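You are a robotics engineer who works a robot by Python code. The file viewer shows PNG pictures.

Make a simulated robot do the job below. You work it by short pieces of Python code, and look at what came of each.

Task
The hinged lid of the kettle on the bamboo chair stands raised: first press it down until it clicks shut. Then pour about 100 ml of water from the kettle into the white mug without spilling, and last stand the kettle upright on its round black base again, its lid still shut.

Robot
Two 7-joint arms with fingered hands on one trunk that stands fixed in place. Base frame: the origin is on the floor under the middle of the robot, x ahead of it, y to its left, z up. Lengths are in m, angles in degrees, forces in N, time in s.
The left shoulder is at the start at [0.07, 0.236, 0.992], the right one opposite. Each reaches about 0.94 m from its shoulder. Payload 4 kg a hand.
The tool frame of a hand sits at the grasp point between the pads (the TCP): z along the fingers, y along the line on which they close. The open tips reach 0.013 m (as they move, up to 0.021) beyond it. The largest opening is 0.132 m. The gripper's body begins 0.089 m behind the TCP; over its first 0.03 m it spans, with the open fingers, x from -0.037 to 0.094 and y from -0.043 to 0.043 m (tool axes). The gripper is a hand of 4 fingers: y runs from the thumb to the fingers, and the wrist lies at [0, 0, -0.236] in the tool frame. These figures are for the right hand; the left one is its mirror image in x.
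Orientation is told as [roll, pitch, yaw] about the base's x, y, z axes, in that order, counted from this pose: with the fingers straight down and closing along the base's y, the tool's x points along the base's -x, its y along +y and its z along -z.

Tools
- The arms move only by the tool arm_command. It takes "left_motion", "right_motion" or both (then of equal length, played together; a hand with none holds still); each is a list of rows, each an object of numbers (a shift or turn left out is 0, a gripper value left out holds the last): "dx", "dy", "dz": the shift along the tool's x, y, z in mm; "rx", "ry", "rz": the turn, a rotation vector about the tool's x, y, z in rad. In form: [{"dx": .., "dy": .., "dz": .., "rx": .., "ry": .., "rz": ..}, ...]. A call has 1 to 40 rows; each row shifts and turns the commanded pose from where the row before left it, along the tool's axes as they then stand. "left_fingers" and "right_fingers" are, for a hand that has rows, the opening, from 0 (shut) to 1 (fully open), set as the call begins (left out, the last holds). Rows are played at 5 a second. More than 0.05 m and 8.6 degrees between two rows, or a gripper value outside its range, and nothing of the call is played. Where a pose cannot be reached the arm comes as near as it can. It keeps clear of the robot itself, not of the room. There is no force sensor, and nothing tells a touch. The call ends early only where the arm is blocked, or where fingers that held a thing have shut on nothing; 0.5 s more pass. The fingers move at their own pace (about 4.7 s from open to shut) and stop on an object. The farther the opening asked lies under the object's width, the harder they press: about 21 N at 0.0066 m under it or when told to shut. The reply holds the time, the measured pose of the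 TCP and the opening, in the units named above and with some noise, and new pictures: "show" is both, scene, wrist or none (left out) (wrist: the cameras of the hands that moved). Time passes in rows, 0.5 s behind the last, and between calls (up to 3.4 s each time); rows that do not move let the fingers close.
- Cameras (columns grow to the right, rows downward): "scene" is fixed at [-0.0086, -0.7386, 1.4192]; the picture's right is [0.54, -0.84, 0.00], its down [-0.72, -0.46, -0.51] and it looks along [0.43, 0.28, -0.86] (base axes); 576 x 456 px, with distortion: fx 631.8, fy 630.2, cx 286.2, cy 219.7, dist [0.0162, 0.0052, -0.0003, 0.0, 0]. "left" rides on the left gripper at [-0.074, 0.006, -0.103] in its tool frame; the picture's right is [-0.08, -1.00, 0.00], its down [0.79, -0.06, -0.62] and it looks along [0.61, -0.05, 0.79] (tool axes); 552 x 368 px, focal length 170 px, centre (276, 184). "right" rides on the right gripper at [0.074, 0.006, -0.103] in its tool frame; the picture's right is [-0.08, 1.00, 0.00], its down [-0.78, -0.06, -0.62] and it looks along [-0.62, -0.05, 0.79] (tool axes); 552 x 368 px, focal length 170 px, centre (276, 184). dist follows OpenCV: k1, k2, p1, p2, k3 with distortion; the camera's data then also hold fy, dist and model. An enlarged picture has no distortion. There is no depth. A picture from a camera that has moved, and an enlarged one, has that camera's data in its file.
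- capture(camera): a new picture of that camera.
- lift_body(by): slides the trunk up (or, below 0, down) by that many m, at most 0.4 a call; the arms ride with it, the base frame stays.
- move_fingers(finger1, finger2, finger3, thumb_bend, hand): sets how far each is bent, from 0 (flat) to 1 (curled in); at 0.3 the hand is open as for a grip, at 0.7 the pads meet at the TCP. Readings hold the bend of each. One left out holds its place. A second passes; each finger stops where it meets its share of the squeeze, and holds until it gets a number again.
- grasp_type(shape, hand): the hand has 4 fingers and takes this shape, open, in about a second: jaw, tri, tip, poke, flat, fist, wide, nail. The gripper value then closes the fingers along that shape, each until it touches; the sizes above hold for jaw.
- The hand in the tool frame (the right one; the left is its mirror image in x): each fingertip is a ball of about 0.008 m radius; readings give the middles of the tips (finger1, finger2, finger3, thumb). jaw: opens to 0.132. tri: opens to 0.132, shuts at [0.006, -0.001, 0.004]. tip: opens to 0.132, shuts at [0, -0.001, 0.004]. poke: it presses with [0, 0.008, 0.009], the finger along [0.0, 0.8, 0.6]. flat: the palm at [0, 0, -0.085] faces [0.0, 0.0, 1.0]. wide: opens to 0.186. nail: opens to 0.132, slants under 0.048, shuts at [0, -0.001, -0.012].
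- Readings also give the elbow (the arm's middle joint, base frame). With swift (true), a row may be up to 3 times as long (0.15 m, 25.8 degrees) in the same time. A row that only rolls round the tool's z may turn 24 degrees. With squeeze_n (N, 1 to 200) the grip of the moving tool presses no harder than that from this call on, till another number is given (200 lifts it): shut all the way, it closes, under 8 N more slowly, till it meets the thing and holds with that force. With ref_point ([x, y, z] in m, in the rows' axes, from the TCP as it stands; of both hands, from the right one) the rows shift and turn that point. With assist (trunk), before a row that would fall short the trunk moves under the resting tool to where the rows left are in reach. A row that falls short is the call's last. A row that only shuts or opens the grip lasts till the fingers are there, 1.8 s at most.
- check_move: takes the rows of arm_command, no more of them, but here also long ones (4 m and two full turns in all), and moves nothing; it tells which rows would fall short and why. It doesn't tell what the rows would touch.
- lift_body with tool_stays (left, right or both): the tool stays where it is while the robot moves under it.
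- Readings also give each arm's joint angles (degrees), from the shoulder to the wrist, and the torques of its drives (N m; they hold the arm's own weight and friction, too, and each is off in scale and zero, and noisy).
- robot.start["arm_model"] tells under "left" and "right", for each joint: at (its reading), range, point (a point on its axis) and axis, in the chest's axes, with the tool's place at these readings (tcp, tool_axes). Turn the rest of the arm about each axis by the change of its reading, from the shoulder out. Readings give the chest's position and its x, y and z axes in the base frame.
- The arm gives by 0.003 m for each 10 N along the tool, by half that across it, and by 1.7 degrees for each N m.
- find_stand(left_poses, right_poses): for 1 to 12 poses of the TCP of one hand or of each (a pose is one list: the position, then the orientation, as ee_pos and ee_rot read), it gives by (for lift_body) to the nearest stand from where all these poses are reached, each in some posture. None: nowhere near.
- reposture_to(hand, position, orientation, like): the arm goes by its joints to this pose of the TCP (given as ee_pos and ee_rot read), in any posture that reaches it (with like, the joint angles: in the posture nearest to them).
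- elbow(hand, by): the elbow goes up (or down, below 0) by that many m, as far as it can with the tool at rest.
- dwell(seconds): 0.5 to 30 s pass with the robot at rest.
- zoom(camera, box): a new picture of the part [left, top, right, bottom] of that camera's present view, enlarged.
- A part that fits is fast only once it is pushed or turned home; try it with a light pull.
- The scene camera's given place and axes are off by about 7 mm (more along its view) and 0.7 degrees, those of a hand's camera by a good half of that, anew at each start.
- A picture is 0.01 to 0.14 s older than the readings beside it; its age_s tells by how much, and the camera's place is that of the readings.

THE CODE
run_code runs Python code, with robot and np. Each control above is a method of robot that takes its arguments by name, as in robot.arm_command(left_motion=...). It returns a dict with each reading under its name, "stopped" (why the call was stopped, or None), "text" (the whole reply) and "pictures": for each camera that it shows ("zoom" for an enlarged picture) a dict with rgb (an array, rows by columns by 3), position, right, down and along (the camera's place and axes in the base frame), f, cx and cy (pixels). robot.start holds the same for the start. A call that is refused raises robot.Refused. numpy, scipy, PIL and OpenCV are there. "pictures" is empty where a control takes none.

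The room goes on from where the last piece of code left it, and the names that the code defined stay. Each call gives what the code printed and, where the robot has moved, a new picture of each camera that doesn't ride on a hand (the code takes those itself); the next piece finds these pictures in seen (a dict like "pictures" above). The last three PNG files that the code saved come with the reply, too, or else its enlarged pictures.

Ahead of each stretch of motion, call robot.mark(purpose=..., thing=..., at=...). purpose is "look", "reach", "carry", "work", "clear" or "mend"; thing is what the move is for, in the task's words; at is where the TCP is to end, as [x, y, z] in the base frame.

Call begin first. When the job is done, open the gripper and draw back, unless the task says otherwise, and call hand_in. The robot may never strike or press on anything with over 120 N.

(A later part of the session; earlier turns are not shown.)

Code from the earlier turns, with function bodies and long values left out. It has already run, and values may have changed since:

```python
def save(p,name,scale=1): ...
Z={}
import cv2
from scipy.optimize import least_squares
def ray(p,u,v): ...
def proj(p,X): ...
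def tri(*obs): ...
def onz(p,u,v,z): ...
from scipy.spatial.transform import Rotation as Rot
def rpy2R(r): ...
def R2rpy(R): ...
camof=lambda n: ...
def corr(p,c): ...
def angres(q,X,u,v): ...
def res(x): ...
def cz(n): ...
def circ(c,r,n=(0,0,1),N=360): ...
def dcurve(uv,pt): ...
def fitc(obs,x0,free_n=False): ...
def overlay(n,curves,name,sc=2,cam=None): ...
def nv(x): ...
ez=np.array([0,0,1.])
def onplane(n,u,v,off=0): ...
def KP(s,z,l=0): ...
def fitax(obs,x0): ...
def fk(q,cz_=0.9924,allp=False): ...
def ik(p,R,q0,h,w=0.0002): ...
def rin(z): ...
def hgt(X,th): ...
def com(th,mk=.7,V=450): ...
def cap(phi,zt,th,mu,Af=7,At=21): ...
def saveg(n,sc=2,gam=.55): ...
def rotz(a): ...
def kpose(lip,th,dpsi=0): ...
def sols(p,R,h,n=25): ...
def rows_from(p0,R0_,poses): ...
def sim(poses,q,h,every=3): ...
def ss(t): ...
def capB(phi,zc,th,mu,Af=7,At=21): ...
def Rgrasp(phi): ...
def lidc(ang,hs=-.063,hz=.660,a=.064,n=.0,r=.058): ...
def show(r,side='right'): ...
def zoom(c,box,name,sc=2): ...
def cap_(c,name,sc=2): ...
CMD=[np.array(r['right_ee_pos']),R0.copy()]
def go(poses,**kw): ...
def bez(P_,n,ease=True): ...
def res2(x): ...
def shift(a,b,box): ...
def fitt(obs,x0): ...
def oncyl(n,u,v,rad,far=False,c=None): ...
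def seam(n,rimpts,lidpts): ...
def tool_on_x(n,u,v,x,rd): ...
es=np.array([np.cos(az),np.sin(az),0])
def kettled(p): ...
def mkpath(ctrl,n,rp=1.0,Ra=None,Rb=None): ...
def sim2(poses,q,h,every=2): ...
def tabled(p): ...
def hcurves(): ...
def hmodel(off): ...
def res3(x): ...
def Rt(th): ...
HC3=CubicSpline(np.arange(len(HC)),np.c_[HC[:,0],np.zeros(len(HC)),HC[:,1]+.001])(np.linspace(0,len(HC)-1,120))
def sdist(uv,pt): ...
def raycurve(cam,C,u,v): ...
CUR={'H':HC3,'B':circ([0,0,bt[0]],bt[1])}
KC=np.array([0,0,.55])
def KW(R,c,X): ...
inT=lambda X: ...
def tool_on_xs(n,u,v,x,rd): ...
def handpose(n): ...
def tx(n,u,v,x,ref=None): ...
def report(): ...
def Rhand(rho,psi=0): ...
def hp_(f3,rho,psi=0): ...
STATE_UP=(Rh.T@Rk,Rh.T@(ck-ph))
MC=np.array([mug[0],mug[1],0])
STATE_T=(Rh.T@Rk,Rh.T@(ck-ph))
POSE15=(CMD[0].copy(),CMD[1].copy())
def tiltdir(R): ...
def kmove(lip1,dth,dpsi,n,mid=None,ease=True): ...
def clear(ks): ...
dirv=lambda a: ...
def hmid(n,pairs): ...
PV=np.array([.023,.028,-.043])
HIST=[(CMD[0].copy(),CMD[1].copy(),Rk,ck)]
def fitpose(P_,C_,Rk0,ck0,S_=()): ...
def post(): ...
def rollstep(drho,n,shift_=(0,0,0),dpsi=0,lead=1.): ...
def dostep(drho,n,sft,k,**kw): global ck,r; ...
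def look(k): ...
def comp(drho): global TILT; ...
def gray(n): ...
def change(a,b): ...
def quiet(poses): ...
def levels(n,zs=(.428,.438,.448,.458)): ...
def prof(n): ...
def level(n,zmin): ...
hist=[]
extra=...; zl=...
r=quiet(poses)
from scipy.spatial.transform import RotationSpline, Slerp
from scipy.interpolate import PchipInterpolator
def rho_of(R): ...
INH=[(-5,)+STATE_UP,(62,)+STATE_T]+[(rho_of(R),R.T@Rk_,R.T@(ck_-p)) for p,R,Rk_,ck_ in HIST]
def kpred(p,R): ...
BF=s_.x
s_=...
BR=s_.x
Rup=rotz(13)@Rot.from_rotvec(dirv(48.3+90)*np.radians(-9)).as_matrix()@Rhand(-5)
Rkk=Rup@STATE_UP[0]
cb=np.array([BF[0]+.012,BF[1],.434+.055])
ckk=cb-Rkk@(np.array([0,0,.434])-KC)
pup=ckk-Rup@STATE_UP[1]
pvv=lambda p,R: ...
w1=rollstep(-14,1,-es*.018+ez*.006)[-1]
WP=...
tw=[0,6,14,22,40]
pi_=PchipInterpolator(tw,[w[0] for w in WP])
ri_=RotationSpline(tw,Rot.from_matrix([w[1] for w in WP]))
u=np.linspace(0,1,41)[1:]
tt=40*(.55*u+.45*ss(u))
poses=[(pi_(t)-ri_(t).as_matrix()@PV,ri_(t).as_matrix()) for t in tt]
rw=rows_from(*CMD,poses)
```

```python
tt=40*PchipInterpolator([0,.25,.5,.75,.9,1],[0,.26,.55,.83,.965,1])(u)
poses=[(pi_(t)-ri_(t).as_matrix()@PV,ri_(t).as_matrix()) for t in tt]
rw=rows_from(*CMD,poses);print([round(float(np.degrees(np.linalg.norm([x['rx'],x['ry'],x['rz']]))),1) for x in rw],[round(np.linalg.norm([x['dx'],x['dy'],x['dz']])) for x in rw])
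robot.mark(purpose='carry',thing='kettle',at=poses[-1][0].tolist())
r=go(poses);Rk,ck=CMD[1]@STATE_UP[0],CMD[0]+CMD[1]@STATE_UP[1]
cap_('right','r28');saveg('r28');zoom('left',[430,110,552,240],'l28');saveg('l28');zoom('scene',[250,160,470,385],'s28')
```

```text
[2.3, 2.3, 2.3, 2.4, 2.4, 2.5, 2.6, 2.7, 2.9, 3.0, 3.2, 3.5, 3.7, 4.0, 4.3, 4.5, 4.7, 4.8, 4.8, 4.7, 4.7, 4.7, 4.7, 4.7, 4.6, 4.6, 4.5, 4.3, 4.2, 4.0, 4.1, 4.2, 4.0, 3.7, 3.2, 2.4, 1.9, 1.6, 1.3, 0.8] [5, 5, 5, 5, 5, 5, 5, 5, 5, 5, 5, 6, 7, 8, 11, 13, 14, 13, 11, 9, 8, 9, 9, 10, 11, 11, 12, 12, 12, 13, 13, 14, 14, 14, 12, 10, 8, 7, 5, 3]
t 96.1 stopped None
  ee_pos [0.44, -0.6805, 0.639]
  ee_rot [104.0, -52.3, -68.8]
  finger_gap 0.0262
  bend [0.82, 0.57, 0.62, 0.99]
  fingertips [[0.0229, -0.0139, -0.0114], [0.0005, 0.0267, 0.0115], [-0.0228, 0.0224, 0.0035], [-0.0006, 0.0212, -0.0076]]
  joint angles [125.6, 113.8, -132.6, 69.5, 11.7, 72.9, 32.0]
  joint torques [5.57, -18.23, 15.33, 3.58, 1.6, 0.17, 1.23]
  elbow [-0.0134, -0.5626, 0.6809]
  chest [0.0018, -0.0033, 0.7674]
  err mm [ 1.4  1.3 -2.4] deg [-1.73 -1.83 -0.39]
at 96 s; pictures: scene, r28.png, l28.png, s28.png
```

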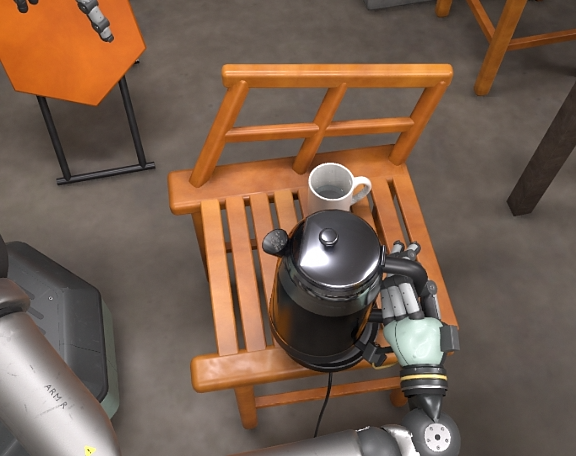

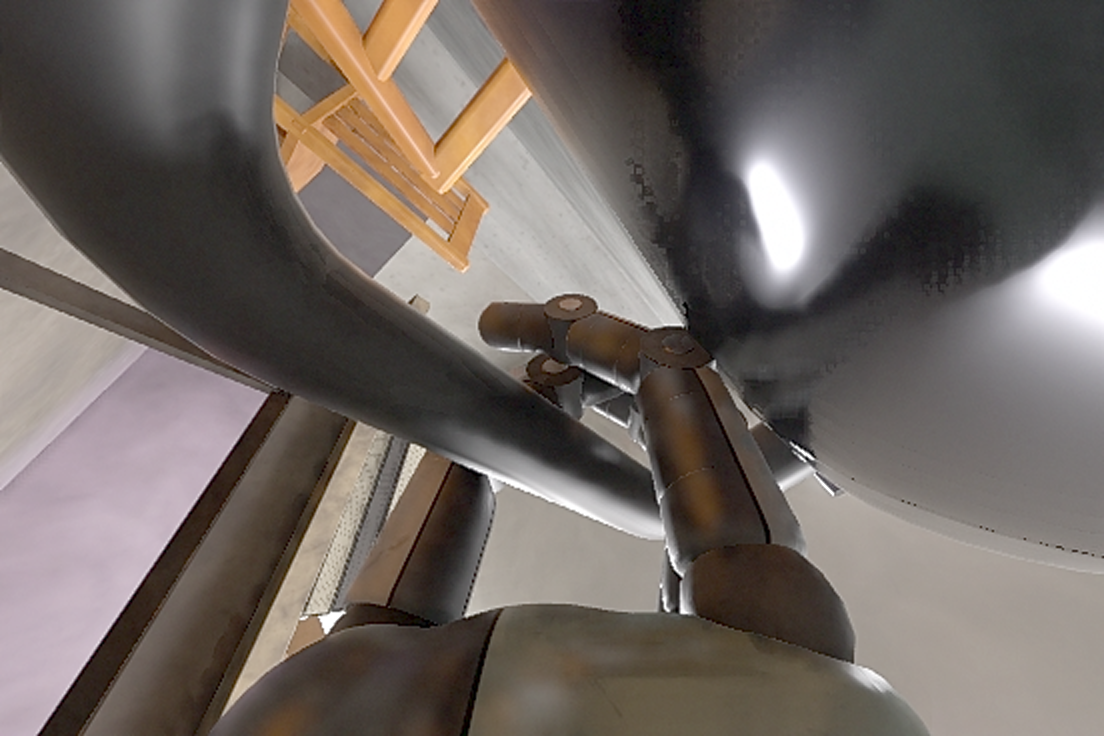

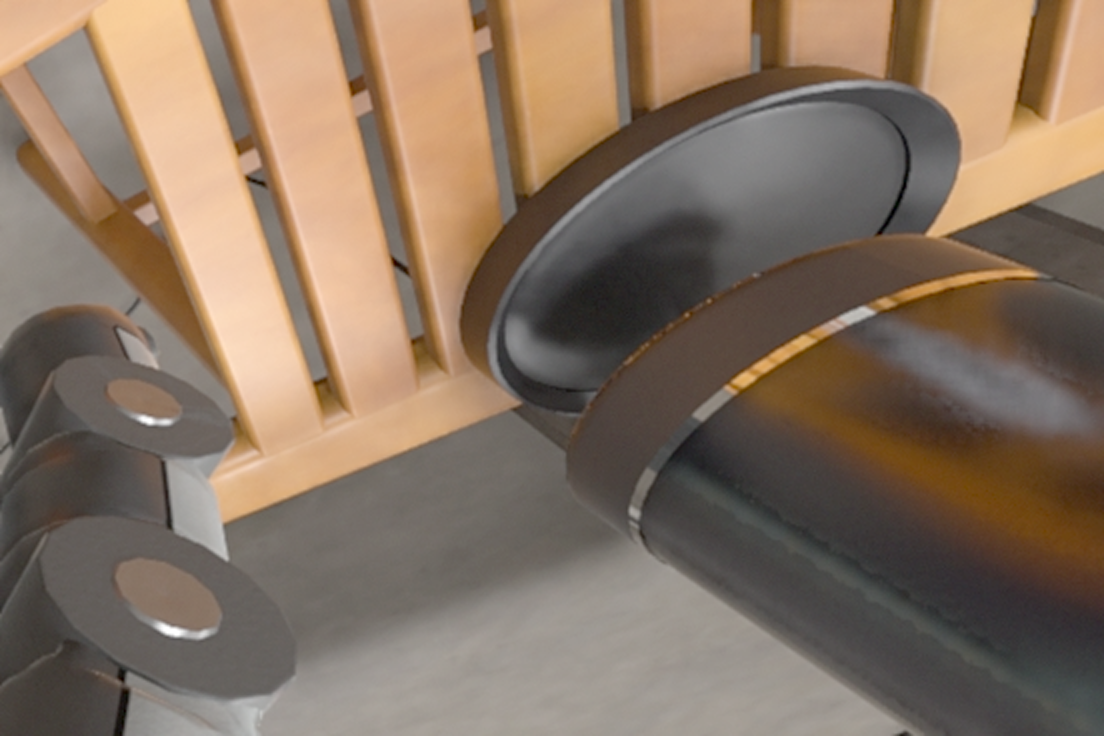

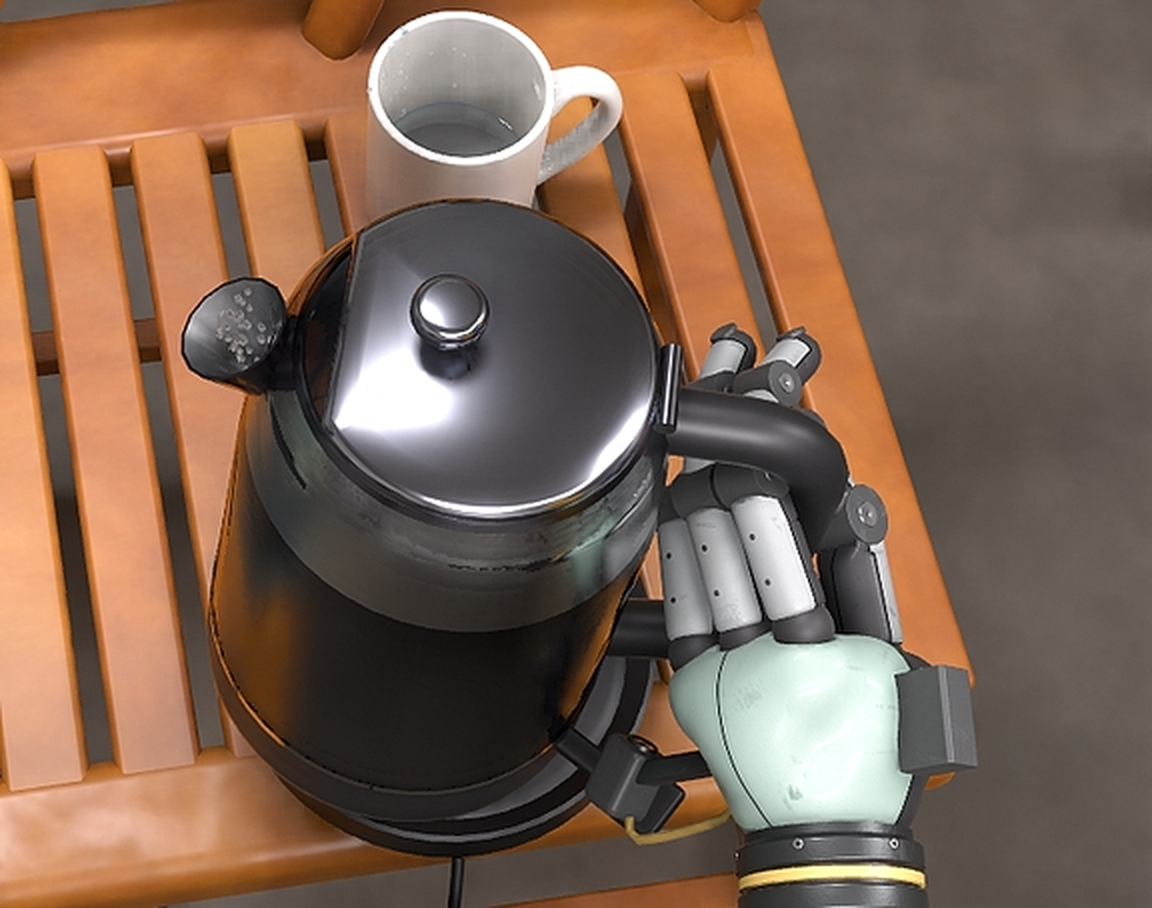

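```python
ph,Rh=handpose('r28')
Rk,ck=fitpose([('h2','s28',671,346),('h1','s28',665,428),('c1','s28',325,428),('c2','s28',357,234),('kn2','s28',449,311),('sp','s28',234,330),('sw','s28',646,834)],
 [('B','l28',[(636,515),(730,390),(860,316),(1010,274)]),('B','s28',[(430,794),(300,750),(510,776)])],rotz(15)@Rk,ck)
report();print('bottom centre',KW(Rk,ck,[0,0,.434]),BF)
overlay('s28',[KW(Rk,ck,CUR[k_]) for k_ in 'HBSLF'],'s28o.png');overlay('r28',[KW(Rk,ck,HC3[10:100])],'r28o.png');overlay('l28',[KW(Rk,ck,CUR[k_]) for k_ in 'BF']+[circ(BF[:3],BF[3])],'l28o.png')
```

```text
res [-0.4 -0.8 -0.3 -0.1 -1.4 -0.2  0.5 -0.1  0.2 -0.5  0.7 -0.  -0.7  0.7
 -0.2  0.5  1.2  0.6 -2.9  2.3 -0.9  0.8 -0.2 -1.   0.8  1.8 -0.5  3. ]
centre [ 0.3492 -0.5953  0.6105] yaw,tilt,roll [113.   -3.3   0.7]
bar in tool [[-0.0455  0.0528 -0.0358]
 [-0.0399  0.0382 -0.0394]
 [-0.0259  0.0259 -0.0426]
 [-0.0071  0.0121 -0.0463]
 [ 0.0288 -0.015  -0.0535]
 [ 0.0583 -0.0344 -0.0588]]
cam in kettle [-0.085  0.056  0.508] switch [-0.1    0.073  0.458] [-0.112  0.053  0.461]
lowest [ 0.386 -0.65   0.488] lip [ 0.3153 -0.5124  0.7069] axis tilt 3.4 dir -55.4
PIPs in kettle [array([-0.096,  0.01 ,  0.624]), array([-0.087,  0.008,  0.602]), array([-0.084,  0.003,  0.576]), array([-0.146, -0.013,  0.563])]
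bottom centre [ 0.34529826 -0.58960085  0.49467035] [ 0.37598399 -0.59722011  0.43405877  0.07531162]
at 96 s; pictures: s28o.png, r28o.png, l28o.png
```

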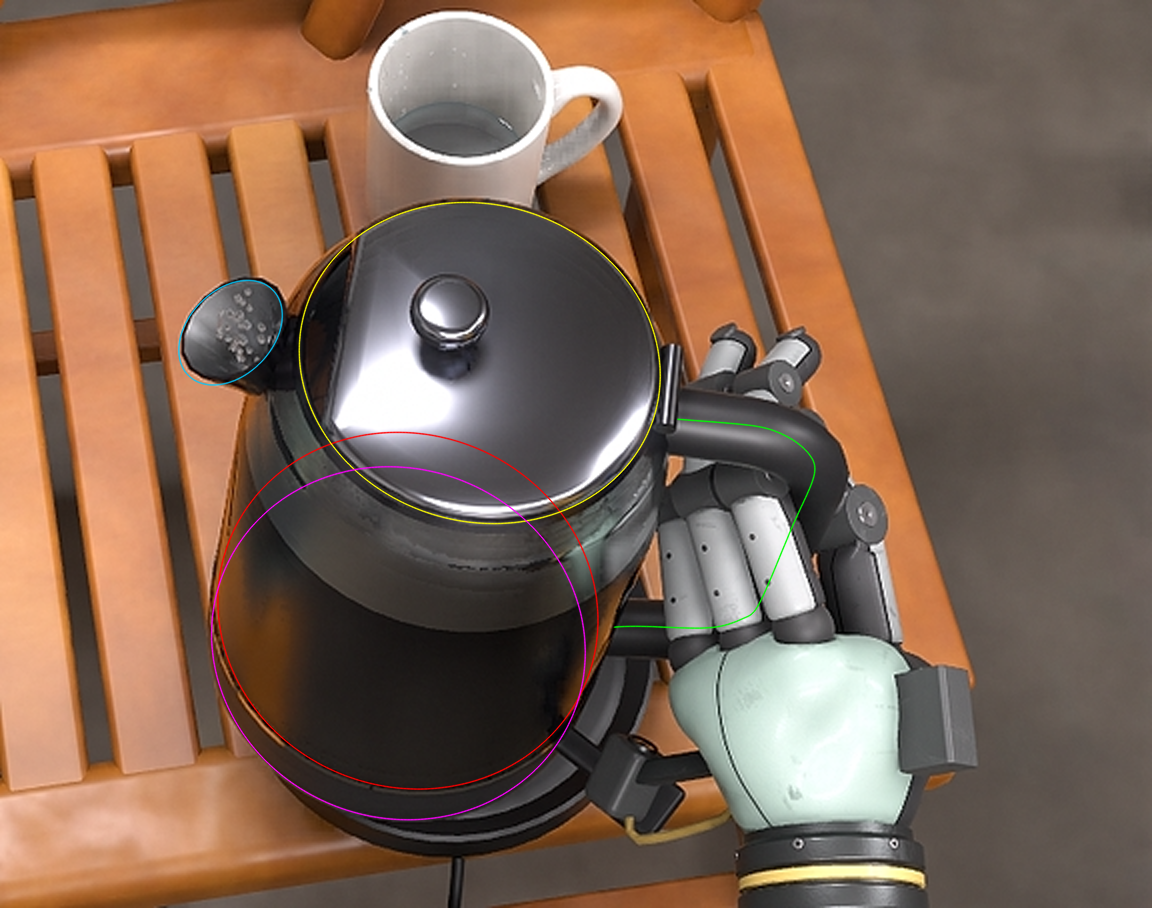

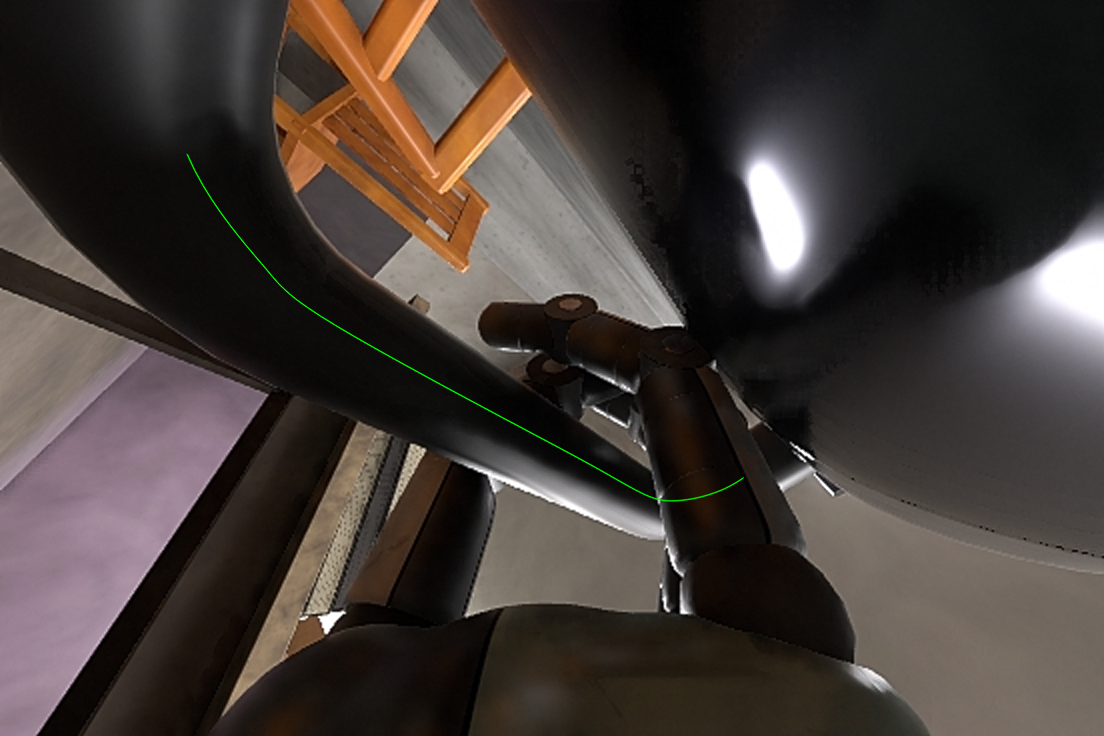

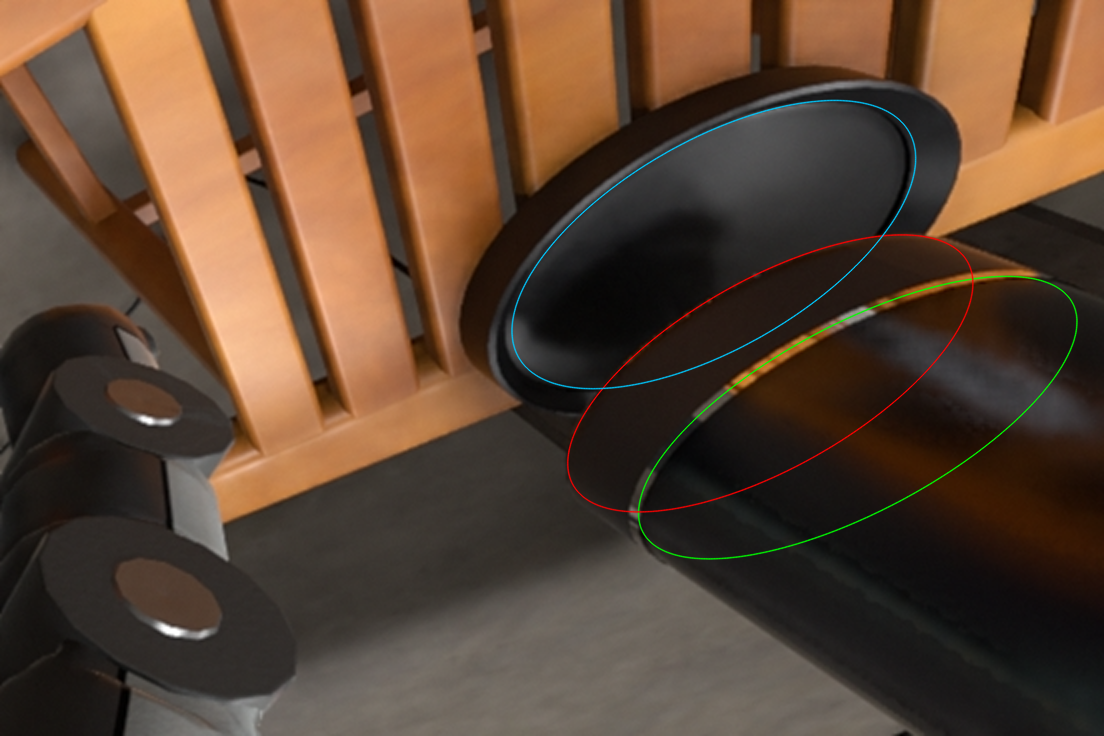

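```python
def kplace(target,dtilt,n):
    b0=KW(Rk,ck,[0,0,.434]);th,ps=tiltdir(Rk);out=[];ks=[]
    for p,t in zip(bez([b0,np.r_[target[:2],b0[2]*.7+target[2]*.3],target],n),np.linspace(0,1,n+1)[1:]):
        D_=Rot.from_rotvec(dirv(ps+90)*np.radians(dtilt*(.5*t+.5*ss(t)))).as_matrix()
        out.append((p+D_@(CMD[0]-b0),D_@CMD[1]));ks.append((D_@Rk,p+D_@(ck-b0)))
    return out,ks
BC=np.array([.3765,-.595,.434])
poses,ks=kplace(BC+ez*.014,-3.8,10)
robot.mark(purpose='carry',thing='kettle',at=(poses[-1][0]-ez*.014).tolist())
r=go(poses);Rk,ck=ks[-1]
cap_('right','r29');zoom('left',[430,110,552,240],'l29');zoom('scene',[250,160,470,385],'s29')
overlay('s29',[KW(Rk,ck,CUR[k_]) for k_ in 'HBSLF'],'s29.png');overlay('r29',[KW(Rk,ck,HC3[10:100])],'r29.png');overlay('l29',[KW(Rk,ck,CUR[k_]) for k_ in 'BF'],'l29.png')
```

```text
t 98.6 stopped None
  ee_pos [0.4639, -0.6773, 0.5997]
  ee_rot [105.6, -55.7, -69.9]
  finger_gap 0.0259
  bend [0.82, 0.57, 0.62, 1.0]
  fingertips [[0.0229, -0.0139, -0.0114], [0.0005, 0.0267, 0.0115], [-0.0228, 0.0224, 0.0035], [-0.0006, 0.0212, -0.0076]]
  joint angles [140.2, 112.1, -148.4, 63.2, 11.8, 74.6, 25.4]
  joint torques [7.86, -24.07, 14.31, 3.83, 1.42, 0.56, 1.25]
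  elbow [0.0175, -0.5624, 0.6616]
  chest [0.0019, -0.0033, 0.7674]
  err mm [-0.2  1.7 -3.3] deg [-1.44 -1.76 -0.16]
at 99 s; pictures: scene, s29.png, r29.png, l29.png
```

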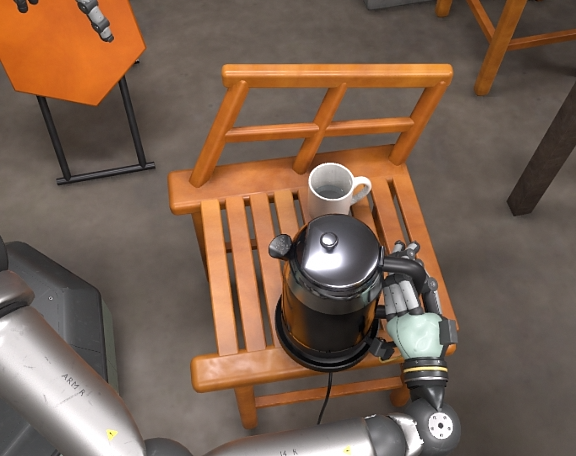

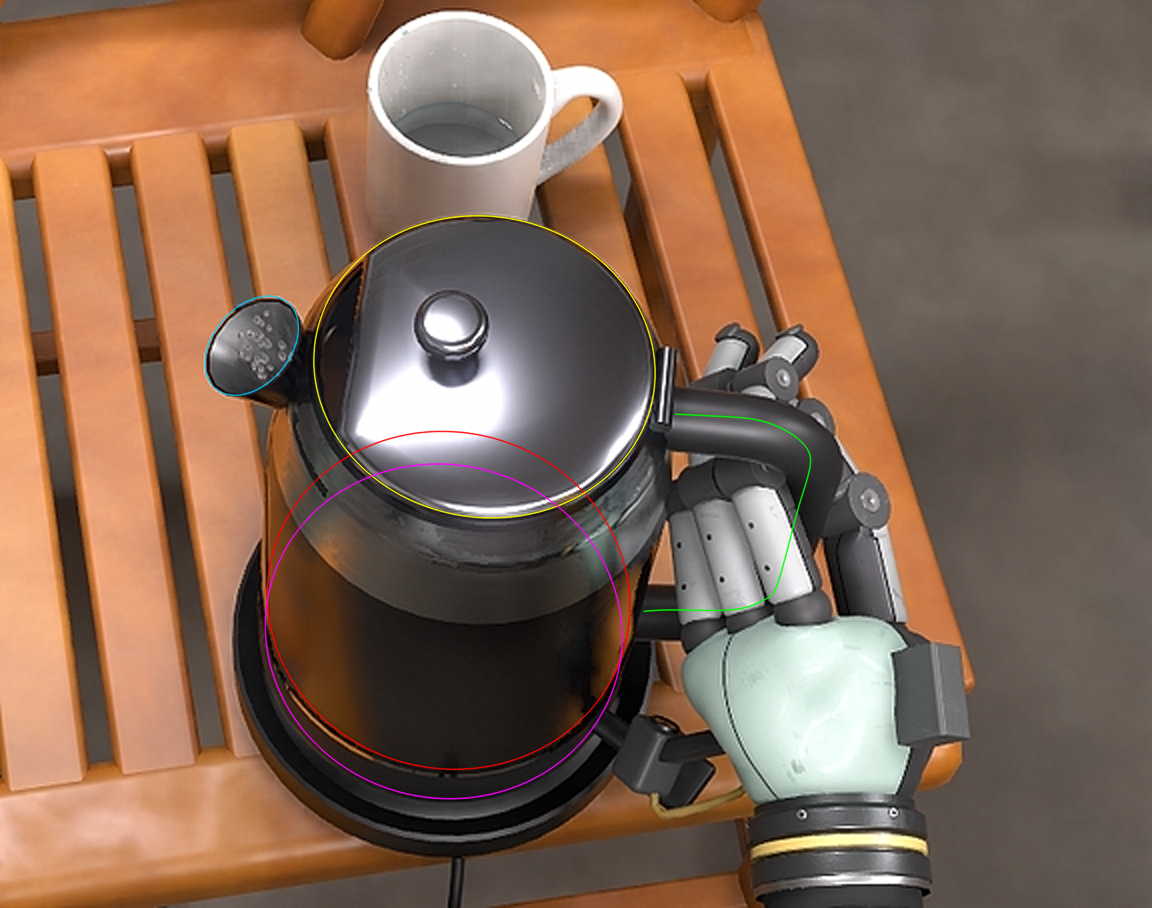

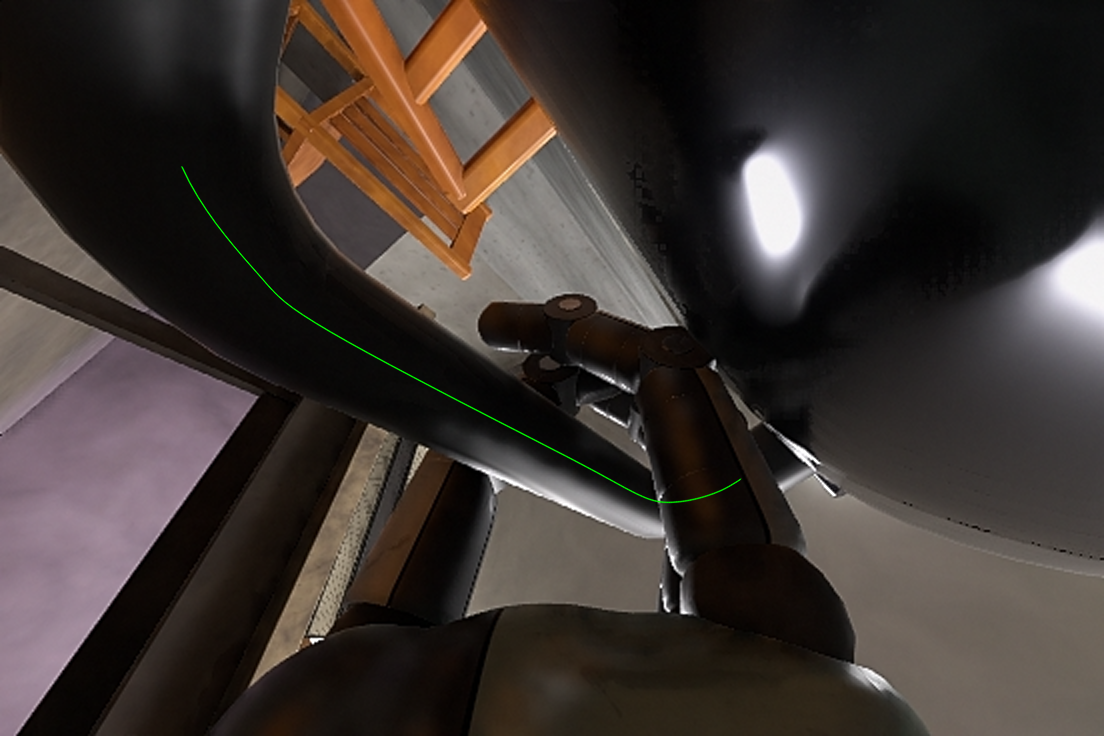

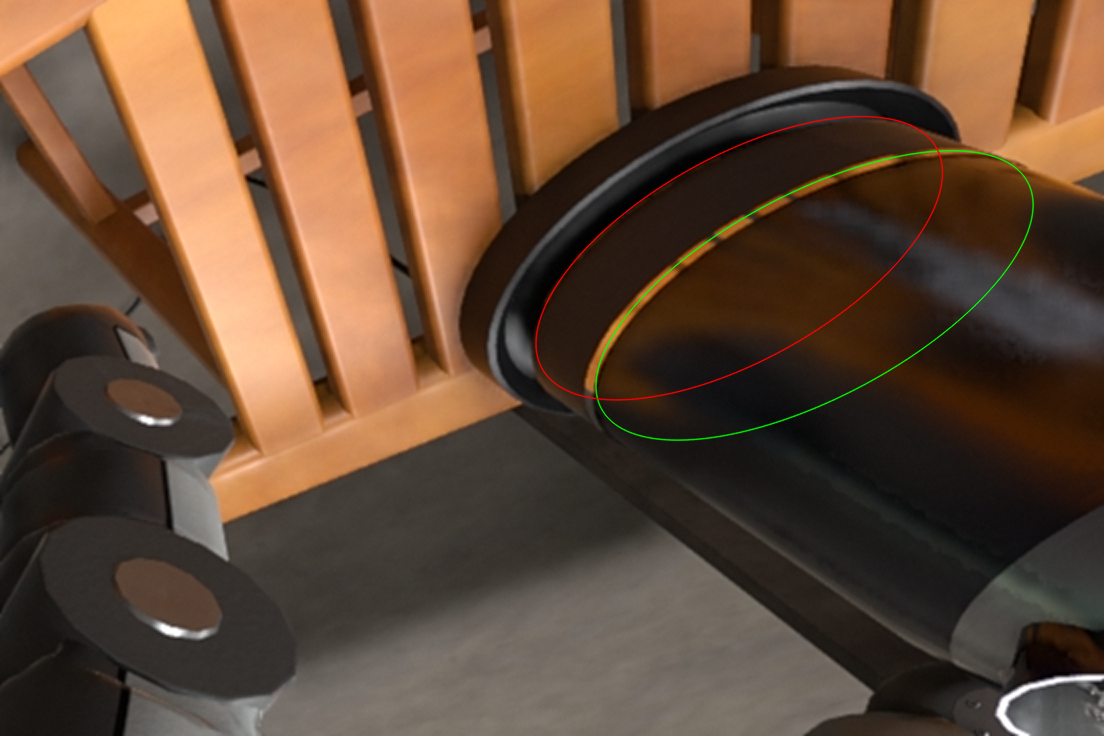

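```python
PB=np.array([-.01,.014,-.046]);pb=CMD[0]+CMD[1]@PB;poses=[]
for dz_,ro in [(.002,0),(.006,0),(.010,0),(.013,0),(.0155,.8),(.0175,1.8),(.019,2.7),(.020,3.2)]:
    R=CMD[1]@Rot.from_rotvec([0,0,-np.radians(ro)]).as_matrix();poses.append((pb-ez*dz_-R@PB,R))
t_=robot.check_move(right_motion=rows_from(*CMD,poses))['text'];print(t_);sim2(poses,r['right_joint angles'],.7674,4)
if t_.startswith('every'):
    robot.mark(purpose='carry',thing='kettle',at=poses[-1][0].tolist())
    r=go(poses);ck=ck-ez*.014
    cap_('right','r30');saveg('r30');zoom('left',[430,110,552,240],'l30');saveg('l30');zoom('scene',[250,160,470,385],'s30')
```

```text
every row is in reach
right fingertips at the last pose, as now bent (base frame): [[0.459, -0.682, 0.555], [0.461, -0.655, 0.599], [0.462, -0.674, 0.614], [0.448, -0.67, 0.593]]
0 [ 143.  112. -146.   62.   -5.   75.   15.] 0.0 ket 0.0 tab 0.167
4 [ 150.  113. -146.   58.  -30.   75.   -6.] 0.01 ket 0.0 tab 0.176
7 [ 150.  113. -146.   58.  -30.   75.  -10.] 0.032 ket 0.0 tab 0.178
t 100.6 stopped None
  ee_pos [0.4666, -0.6801, 0.5854]
  ee_rot [104.6, -57.3, -69.5]
  finger_gap 0.0228
  bend [0.81, 0.57, 0.63, 1.0]
  fingertips [[0.0235, -0.0085, -0.0084], [0.0005, 0.0267, 0.0115], [-0.0232, 0.0206, 0.0034], [0.0001, 0.0209, -0.009]]
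  joint angles [145.1, 112.8, -146.7, 60.9, -12.4, 75.3, 4.2]
  joint torques [2.33, -19.24, 7.0, 3.03, -0.1, 0.74, 0.21]
  elbow [0.0257, -0.5645, 0.6537]
  chest [0.0014, -0.0026, 0.7674]
  err mm [ 2.1 -0.3  2.1] deg [-0.48 -0.08 -0.13]
at 101 s; pictures: scene, r30.png, l30.png, s30.png
```

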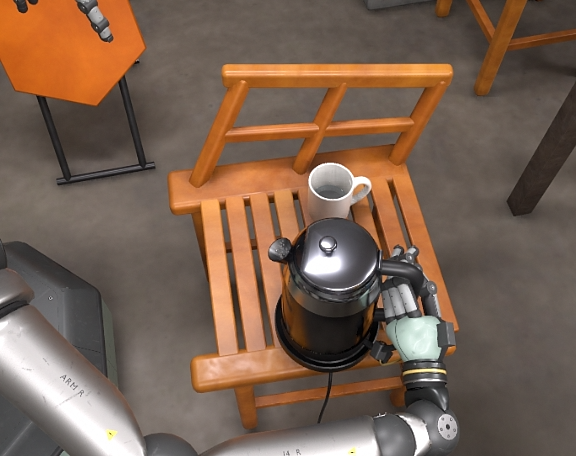

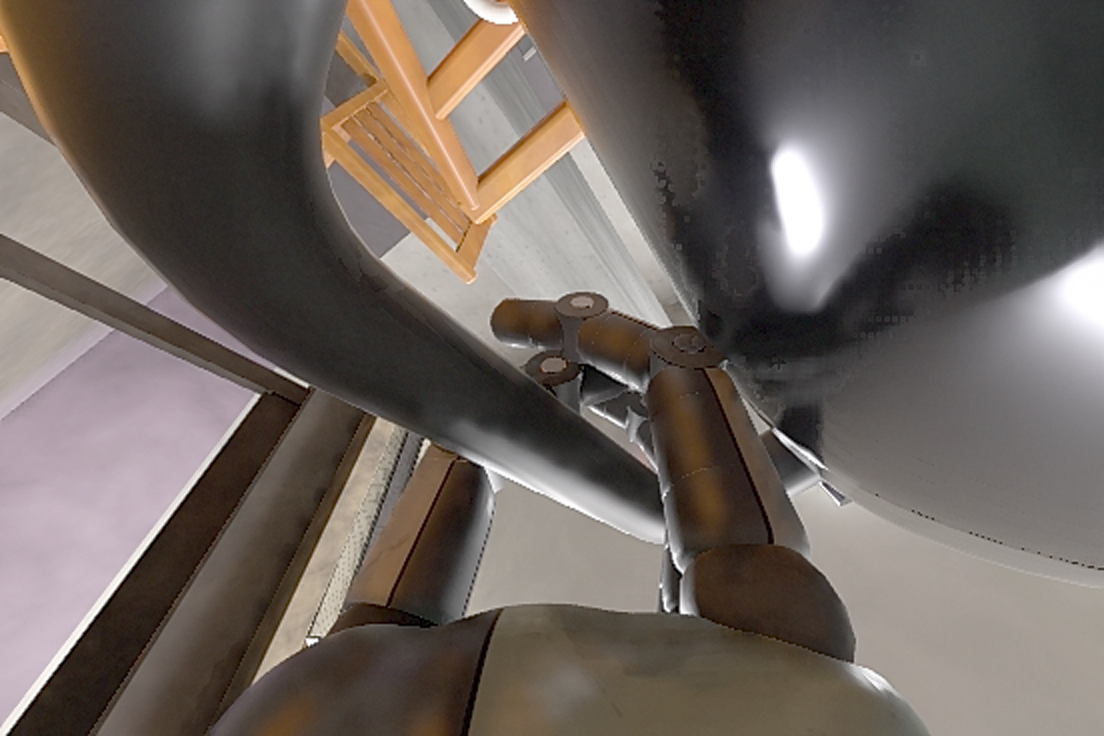

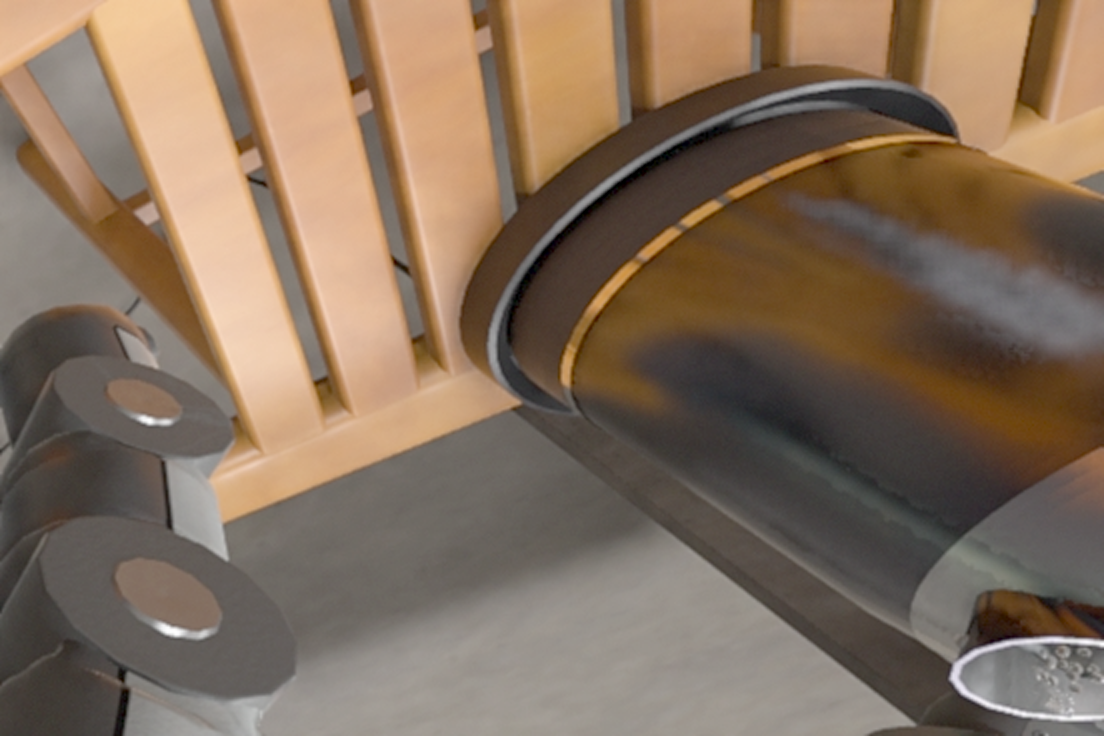

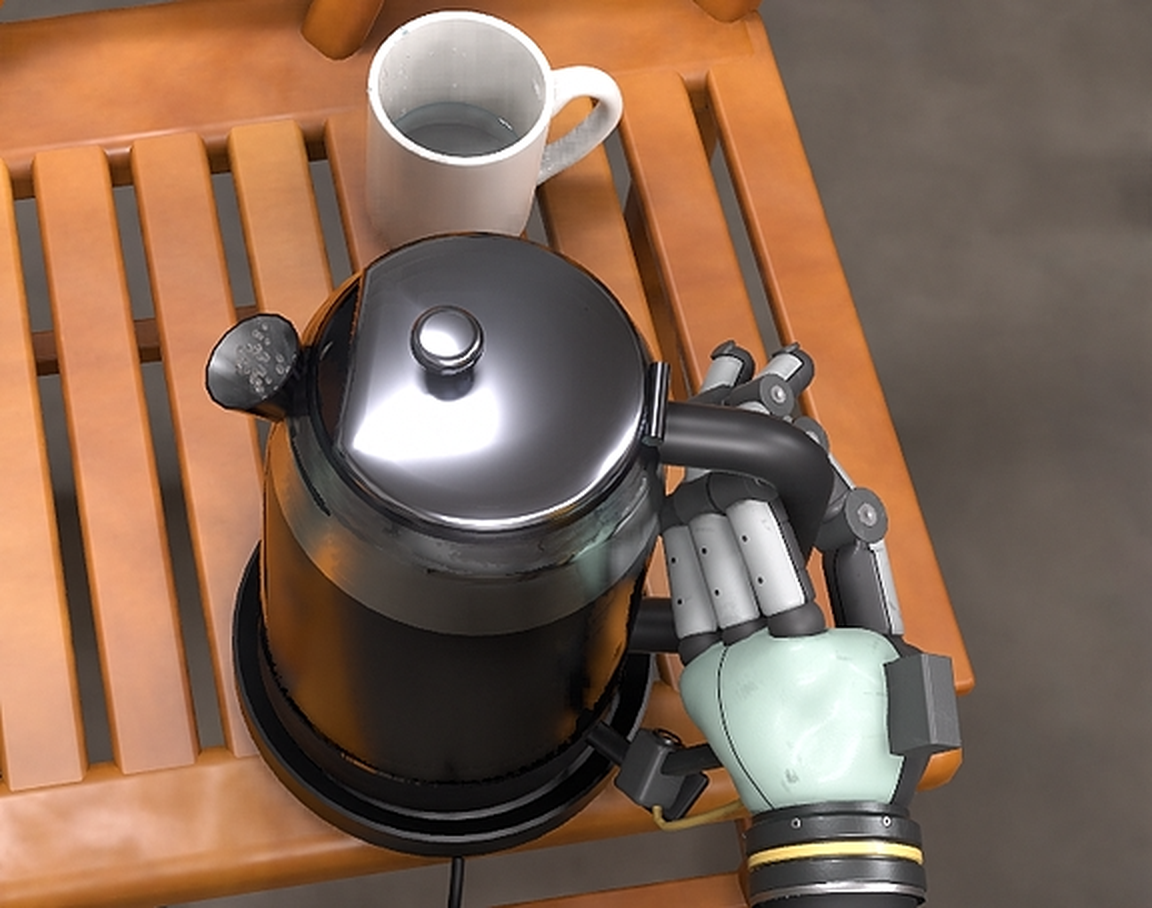

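```python
ph,Rh=handpose('r30')
Rk,ck=fitpose([('h2','s30',659,363),('h1','s30',652,441),('c1','s30',335,446),('c2','s30',366,268),('kn2','s30',447,340),('sp','s30',253,361)],
 [('B','l30',[(568,375),(650,250),(770,176),(920,138)]),('B','s30',[(440,784),(520,765),(300,720)])],Rk,ck,[('r30',[(60,155),(325,150),(200,320),(400,285),(400,425),(520,370),(560,505),(620,447)])])
report();print('bottom centre',KW(Rk,ck,[0,0,.434]))
FB=[.3,.46,.52,.61,.73,.78];FT=np.array([[.0548,-.055,.0657,-.0254,.074,.005],[.0556,-.054,.0538,-.0244,.0476,.005],[.052,-.0526,.0474,-.0215,.037,.005],[.0455,-.0504,.0369,-.0185,.023,.005],[.0384,-.0478,.0226,-.0195,.004,-.001],[.0347,-.0468,.0151,-.0214,-.0057,-.006]])
def fpts(x,b,sg=1):
    v=np.array([np.interp(b,FB,FT[:,j]) for j in range(6)]).reshape(3,2);v=np.r_[[[.03,-.089]],v];t=np.linspace(0,3,19)
    return np.c_[np.full(19,x),sg*np.interp(t,range(4),v[:,0]),np.interp(t,range(4),v[:,1])]
def clr(p,R,X):
    Y=(p+X@R.T-ck)@Rk+KC
    body=np.hypot(Y[:,0],Y[:,1])-np.interp(Y[:,2],[.432,.47,.6,.64,.66],[.074,.074,.069,.065,.058])
    hd=np.linalg.norm(Y[:,None]-HC3[None],axis=2).min(1)-.0112
    return body.min()-.009,hd.min()-.009
XS=[.023,0,-.023]
print('now',[np.round(clr(ph,Rh,fpts(x,b)),4) for x,b in zip(XS,(.78,.57,.63))])
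best=[]
for dz_ in (-.003,-.006):
 for ds1 in (-.006,-.003,0,.003):
  for ds2 in (-.012,-.006,0,.006,.012):
    offs=bez([[0,0,0],[ds1*2,.02,dz_*1.6],[ds2,.085,dz_]],12,False);bs=[];m=[]
    for x in XS:
        sc=[(min(min(clr(ph+Rk@o,Rh,fpts(x,b))) for o in offs[1:]+([np.zeros(3)] if x>-.01 else [])),b) for b in np.arange(.4,.76,.02)];m.append(max(sc)[0]);bs.append(round(float(max(sc)[1]),2))
    best.append((round(float(min(m)),4),dz_,ds1,ds2,bs,np.round(m,4).tolist()))
for b in sorted(best)[::-1][:6]:print(b)
```

```text
res [-1.   0.2 -0.5 -0.4 -0.8 -0.3  0.2  0.4  0.2 -0.6  0.2 -0.3 -0.3  0.3
 -0.1  0.6 -0.   0.3  0.4 -0.   0.   1.6  1.  -1.1  2.6 -0.8  0.  -0.4
 -1.4 -2.  -0.6  0.7 -2.4]
centre [ 0.3754 -0.5939  0.551 ] yaw,tilt,roll [1.122e+02 1.000e-01 1.000e-01]
bar in tool [[-0.0474  0.0541 -0.039 ]
 [-0.0413  0.0396 -0.0425]
 [-0.0271  0.0276 -0.0455]
 [-0.0079  0.0143 -0.049 ]
 [ 0.0287 -0.012  -0.0557]
 [ 0.0586 -0.0308 -0.0605]]
cam in kettle [-0.088  0.054  0.506] switch [-0.1    0.073  0.458] [-0.112  0.053  0.461]
code52:8: RuntimeWarning: invalid value encountered in arccos
  Bm=KW(Rk,ck,circ([0,0,.432],.073));print('lowest',Bm[Bm[:,2].argmin()].round(3),'lip',KW(Rk,ck,LIP).round(4),'axis tilt',np.degrees(np.arccos(Rk[2,2])).round(1),'dir',np.degrees(np.arctan2(Rk[1,2],Rk[0,2])).round(1))
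lowest [ 0.404 -0.527  0.433] lip [ 0.3397 -0.5056  0.6418] axis tilt nan dir 68.9
PIPs in kettle [array([-0.096,  0.007,  0.622]), array([-0.088,  0.005,  0.6  ]), array([-0.085,  0.001,  0.574]), array([-0.147, -0.016,  0.562])]
bottom centre [ 0.37527806 -0.59422411  0.43499177]
now [array([0.0043, 0.0117]), array([0.0074, 0.0111]), array([ 0.0251, -0.0059])]
(0.0021, -0.003, 0, 0.012, [0.74, 0.6, 0.46], [0.0021, 0.0069, 0.0051])
(0.0021, -0.006, 0, 0.012, [0.74, 0.6, 0.46], [0.0021, 0.0067, 0.0055])
(0.0012, -0.003, 0, 0.006, [0.72, 0.58, 0.46], [0.0012, 0.0069, 0.005])
(0.0012, -0.003, -0.003, 0.012, [0.72, 0.58, 0.44], [0.0012, 0.0076, 0.0041])
(0.0012, -0.006, 0, 0.006, [0.72, 0.58, 0.44], [0.0012, 0.0067, 0.0061])
(0.0012, -0.006, -0.003, 0.012, [0.72, 0.58, 0.44], [0.0012, 0.0077, 0.0046])
at 101 s; pictures: none, as the robot has not moved
```

```python
PE=np.array([0,.045,-.048]);pe=ph+Rh@PE
def exitpath(ds1,ds2,dz_,ro,ya,p_,R_,n=12,ease=False):
    offs=bez([[0,0,0],[ds1*2,.02,dz_*1.6],[ds2,.09,dz_*.5]],n,ease);out=[]
    for o,t in zip(offs,np.linspace(0,1,n+1)[1:]):
        if ease: t=.5*t+.5*ss(t)
        e=1-(1-min(1,t*1.8))**2;R=rotz(ya*ss(min(1,t*1.3)))@R_@Rot.from_rotvec([0,0,-np.radians(ro*e)]).as_matrix();out.append((p_+R_@PE+Rk@o-R@PE,R))
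    return out
best=[]
for ro in (0,8,14):
 for ya in (0,8):
  for ds1 in (-.003,0):
   for ds2 in (0,.008,.016):
    pp=exitpath(ds1,ds2,-.004,ro,ya,ph,Rh);bs=[];m=[]
    for x in XS:
        sc=[(min([min(clr(p,R,fpts(x,b))) for p,R in pp[1:]]+([min(clr(ph,Rh,fpts(x,b)))+.003] if x>-.01 else [])),b) for b in np.arange(.44,.76,.02)];m.append(max(sc)[0]);bs.append(round(float(max(sc)[1]),2))
    best.append((round(float(min(m)),4),ro,ya,ds1,ds2,bs,np.round(m,4).tolist()))
for b in sorted(best)[::-1][:8]:print(b)
_,ro,ya,ds1,ds2,bs,_=sorted(best)[-1]
pp=exitpath(ds1,ds2,-.004,ro,ya,ph,Rh)
print('thumb',[round(min(clr(p,R,fpts(0,.45,-1))),3) for p,R in pp]);print('cam',[((p+R@[.078,.006,-.108]-ck)@Rk+KC).round(3).tolist() for p,R in pp[::2]])
pc=exitpath(ds1,ds2,-.004,ro,ya,*CMD,12,True);sim2(pc,r['right_joint angles'],.7674,3);print(robot.check_move(right_motion=rows_from(*CMD,pc))['text'])
```

```text
(0.0038, 0, 8, -0.003, 0.008, [0.74, 0.62, 0.46], [0.0042, 0.0064, 0.0038])
(0.0036, 0, 8, -0.003, 0, [0.72, 0.58, 0.44], [0.0036, 0.0086, 0.0042])
(0.0033, 14, 8, 0, 0.008, [0.7, 0.62, 0.52], [0.0033, 0.0076, 0.0043])
(0.0033, 8, 8, -0.003, 0.008, [0.7, 0.6, 0.48], [0.0033, 0.0077, 0.0041])
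(0.0032, 8, 8, 0, 0.016, [0.74, 0.64, 0.52], [0.0039, 0.006, 0.0032])
(0.0032, 8, 8, 0, 0.008, [0.72, 0.62, 0.5], [0.0032, 0.0072, 0.0045])
(0.0031, 0, 0, -0.003, 0.016, [0.72, 0.6, 0.44], [0.0031, 0.0065, 0.0043])
(0.003, 14, 8, 0, 0.016, [0.72, 0.64, 0.54], [0.0041, 0.0066, 0.003])
thumb [np.float64(0.026), np.float64(0.028), np.float64(0.029), np.float64(0.029), np.float64(0.026), np.float64(0.023), np.float64(0.019), np.float64(0.013), np.float64(0.008), np.float64(0.002), np.float64(-0.001), np.float64(0.002)]
cam [[-0.089, 0.058, 0.505], [-0.092, 0.067, 0.503], [-0.094, 0.079, 0.502], [-0.094, 0.094, 0.502], [-0.093, 0.112, 0.502], [-0.089, 0.132, 0.503]]
0 [ 150.  113. -146.   58.  -30.   75.   -9.] 0.035 ket 0.0 tab 0.177
3 [ 146.  112. -146.   57.  -26.   80.   -7.] 0.081 ket 0.0 tab 0.168
6 [ 142.  110. -146.   55.  -21.   87.   -3.] 0.123 ket 0.0 tab 0.153
9 [ 139.  110. -146.   51.  -17.   93.   -0.] 0.057 ket 0.0 tab 0.141
11 [ 138.  110. -146.   49.  -15.   95.    1.] 0.013 ket 0.0 tab 0.137
right hand would fall short: row 3, 5 (row 3: joint 3 at its end (1 is at the shoulder); short by 0.003 m and 1.0 degrees; another posture of the arm reaches the last pose; with assist the robot looks for a place from which the rows are in reach)
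right fingertips at the last pose, as now bent (base frame): [[0.372, -0.697, 0.556], [0.371, -0.674, 0.597], [0.375, -0.693, 0.612], [0.36, -0.691, 0.591]]
at 101 s; pictures: scene
```

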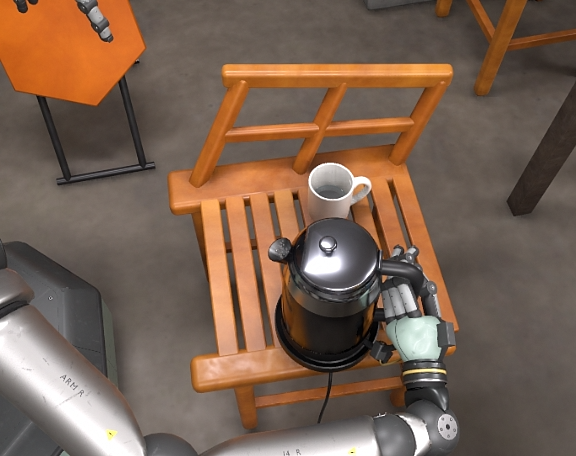

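```python
def exitpath(ds1,ds2,dz_,ro,ya,p_,R_,n=12,ease=False,pit=-8):
    offs=bez([[0,0,0],[ds1*2,.02,dz_*1.6],[ds2,.09,dz_*.5]],n,ease);out=[];hx=np.cross(R_[:,2],ez);hx/=np.linalg.norm(hx)
    for o,t in zip(offs,np.linspace(0,1,n+1)[1:]):
        if ease: t=.5*t+.5*ss(t)
        e=1-(1-min(1,t*1.8))**2;R=rotz(ya*ss(min(1,t*1.3)))@Rot.from_rotvec(hx*np.radians(pit*e)).as_matrix()@R_@Rot.from_rotvec([0,0,-np.radians(ro*e)]).as_matrix();out.append((p_+R_@PE+Rk@o-R@PE,R))
    return out
best=[]
for ro in (0,6):
 for ya in (3,7):
  for ds1 in (-.003,-.001):
   for ds2 in (0,.008):
    pp=exitpath(ds1,ds2,-.003,ro,ya,ph,Rh);bs=[];m=[]
    for x in XS:
        sc=[(min([min(clr(p,R,fpts(x,b))) for p,R in pp[1:]]+([min(clr(ph,Rh,fpts(x,b)))+.003] if x>-.01 else [])),b) for b in np.arange(.44,.76,.02)];m.append(max(sc)[0]);bs.append(round(float(max(sc)[1]),2))
    best.append((round(float(min(m)),4),ro,ya,ds1,ds2,bs,np.round(m,4).tolist()))
for b in sorted(best)[::-1][:6]:print(b)
_,ro,ya,ds1,ds2,bs,_=sorted(best)[-1]
pp=exitpath(ds1,ds2,-.003,ro,ya,ph,Rh)
print('start',[np.round(clr(ph,Rh,fpts(x,b)),4) for x,b in zip(XS,bs)])
print('thumb',[round(float(min(clr(p,R,fpts(0,.3,-1)))),3) for p,R in pp]);print('cam',[((p+R@[.078,.006,-.108]-ck)@Rk+KC).round(3).tolist() for p,R in pp[::2]])
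pc=exitpath(ds1,ds2,-.003,ro,ya,*CMD,12,True);sim2(pc,r['right_joint angles'],.7674,3);print(robot.check_move(right_motion=rows_from(*CMD,pc))['text'])
```

```text
(0.0037, 0, 7, -0.001, 0.008, [0.74, 0.62, 0.48], [0.0037, 0.0076, 0.0039])
(0.0034, 6, 7, -0.001, 0.008, [0.72, 0.62, 0.5], [0.0034, 0.0075, 0.0038])
(0.0033, 6, 7, -0.001, 0, [0.7, 0.58, 0.48], [0.0033, 0.0071, 0.0049])
(0.0033, 6, 7, -0.003, 0.008, [0.7, 0.6, 0.48], [0.0033, 0.0077, 0.0039])
(0.0033, 0, 7, -0.003, 0, [0.7, 0.58, 0.44], [0.0033, 0.0086, 0.0044])
(0.0032, 0, 3, -0.003, 0.008, [0.7, 0.58, 0.44], [0.0032, 0.0083, 0.0044])
start [array([0.0021, 0.0147]), array([0.0103, 0.0081]), array([0.0158, 0.0028])]
thumb [0.027, 0.029, 0.03, 0.031, 0.031, 0.03, 0.028, 0.026, 0.024, 0.022, 0.02, 0.021]
cam [[-0.089, 0.062, 0.507], [-0.092, 0.076, 0.509], [-0.094, 0.091, 0.51], [-0.095, 0.106, 0.51], [-0.094, 0.124, 0.511], [-0.092, 0.145, 0.511]]
0 [ 148.  112. -146.   58.  -29.   75.   -8.] 0.018 ket 0.0 tab 0.174
3 [ 142.  108. -145.   56.  -27.   79.   -8.] 0.0 ket 0.0 tab 0.154
6 [ 137.  105. -146.   52.  -26.   86.   -9.] 0.0 ket 0.0 tab 0.135
9 [ 129.  106. -141.   51.  -27.   91.  -10.] 0.0 ket 0.0 tab 0.119
11 [ 125.  106. -137.   50.  -27.   92.  -11.] 0.0 ket 0.001 tab 0.111
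every row is in reach
right fingertips at the last pose, as now bent (base frame): [[0.367, -0.702, 0.55], [0.371, -0.675, 0.589], [0.377, -0.693, 0.605], [0.359, -0.692, 0.586]]
at 101 s; pictures: scene
```

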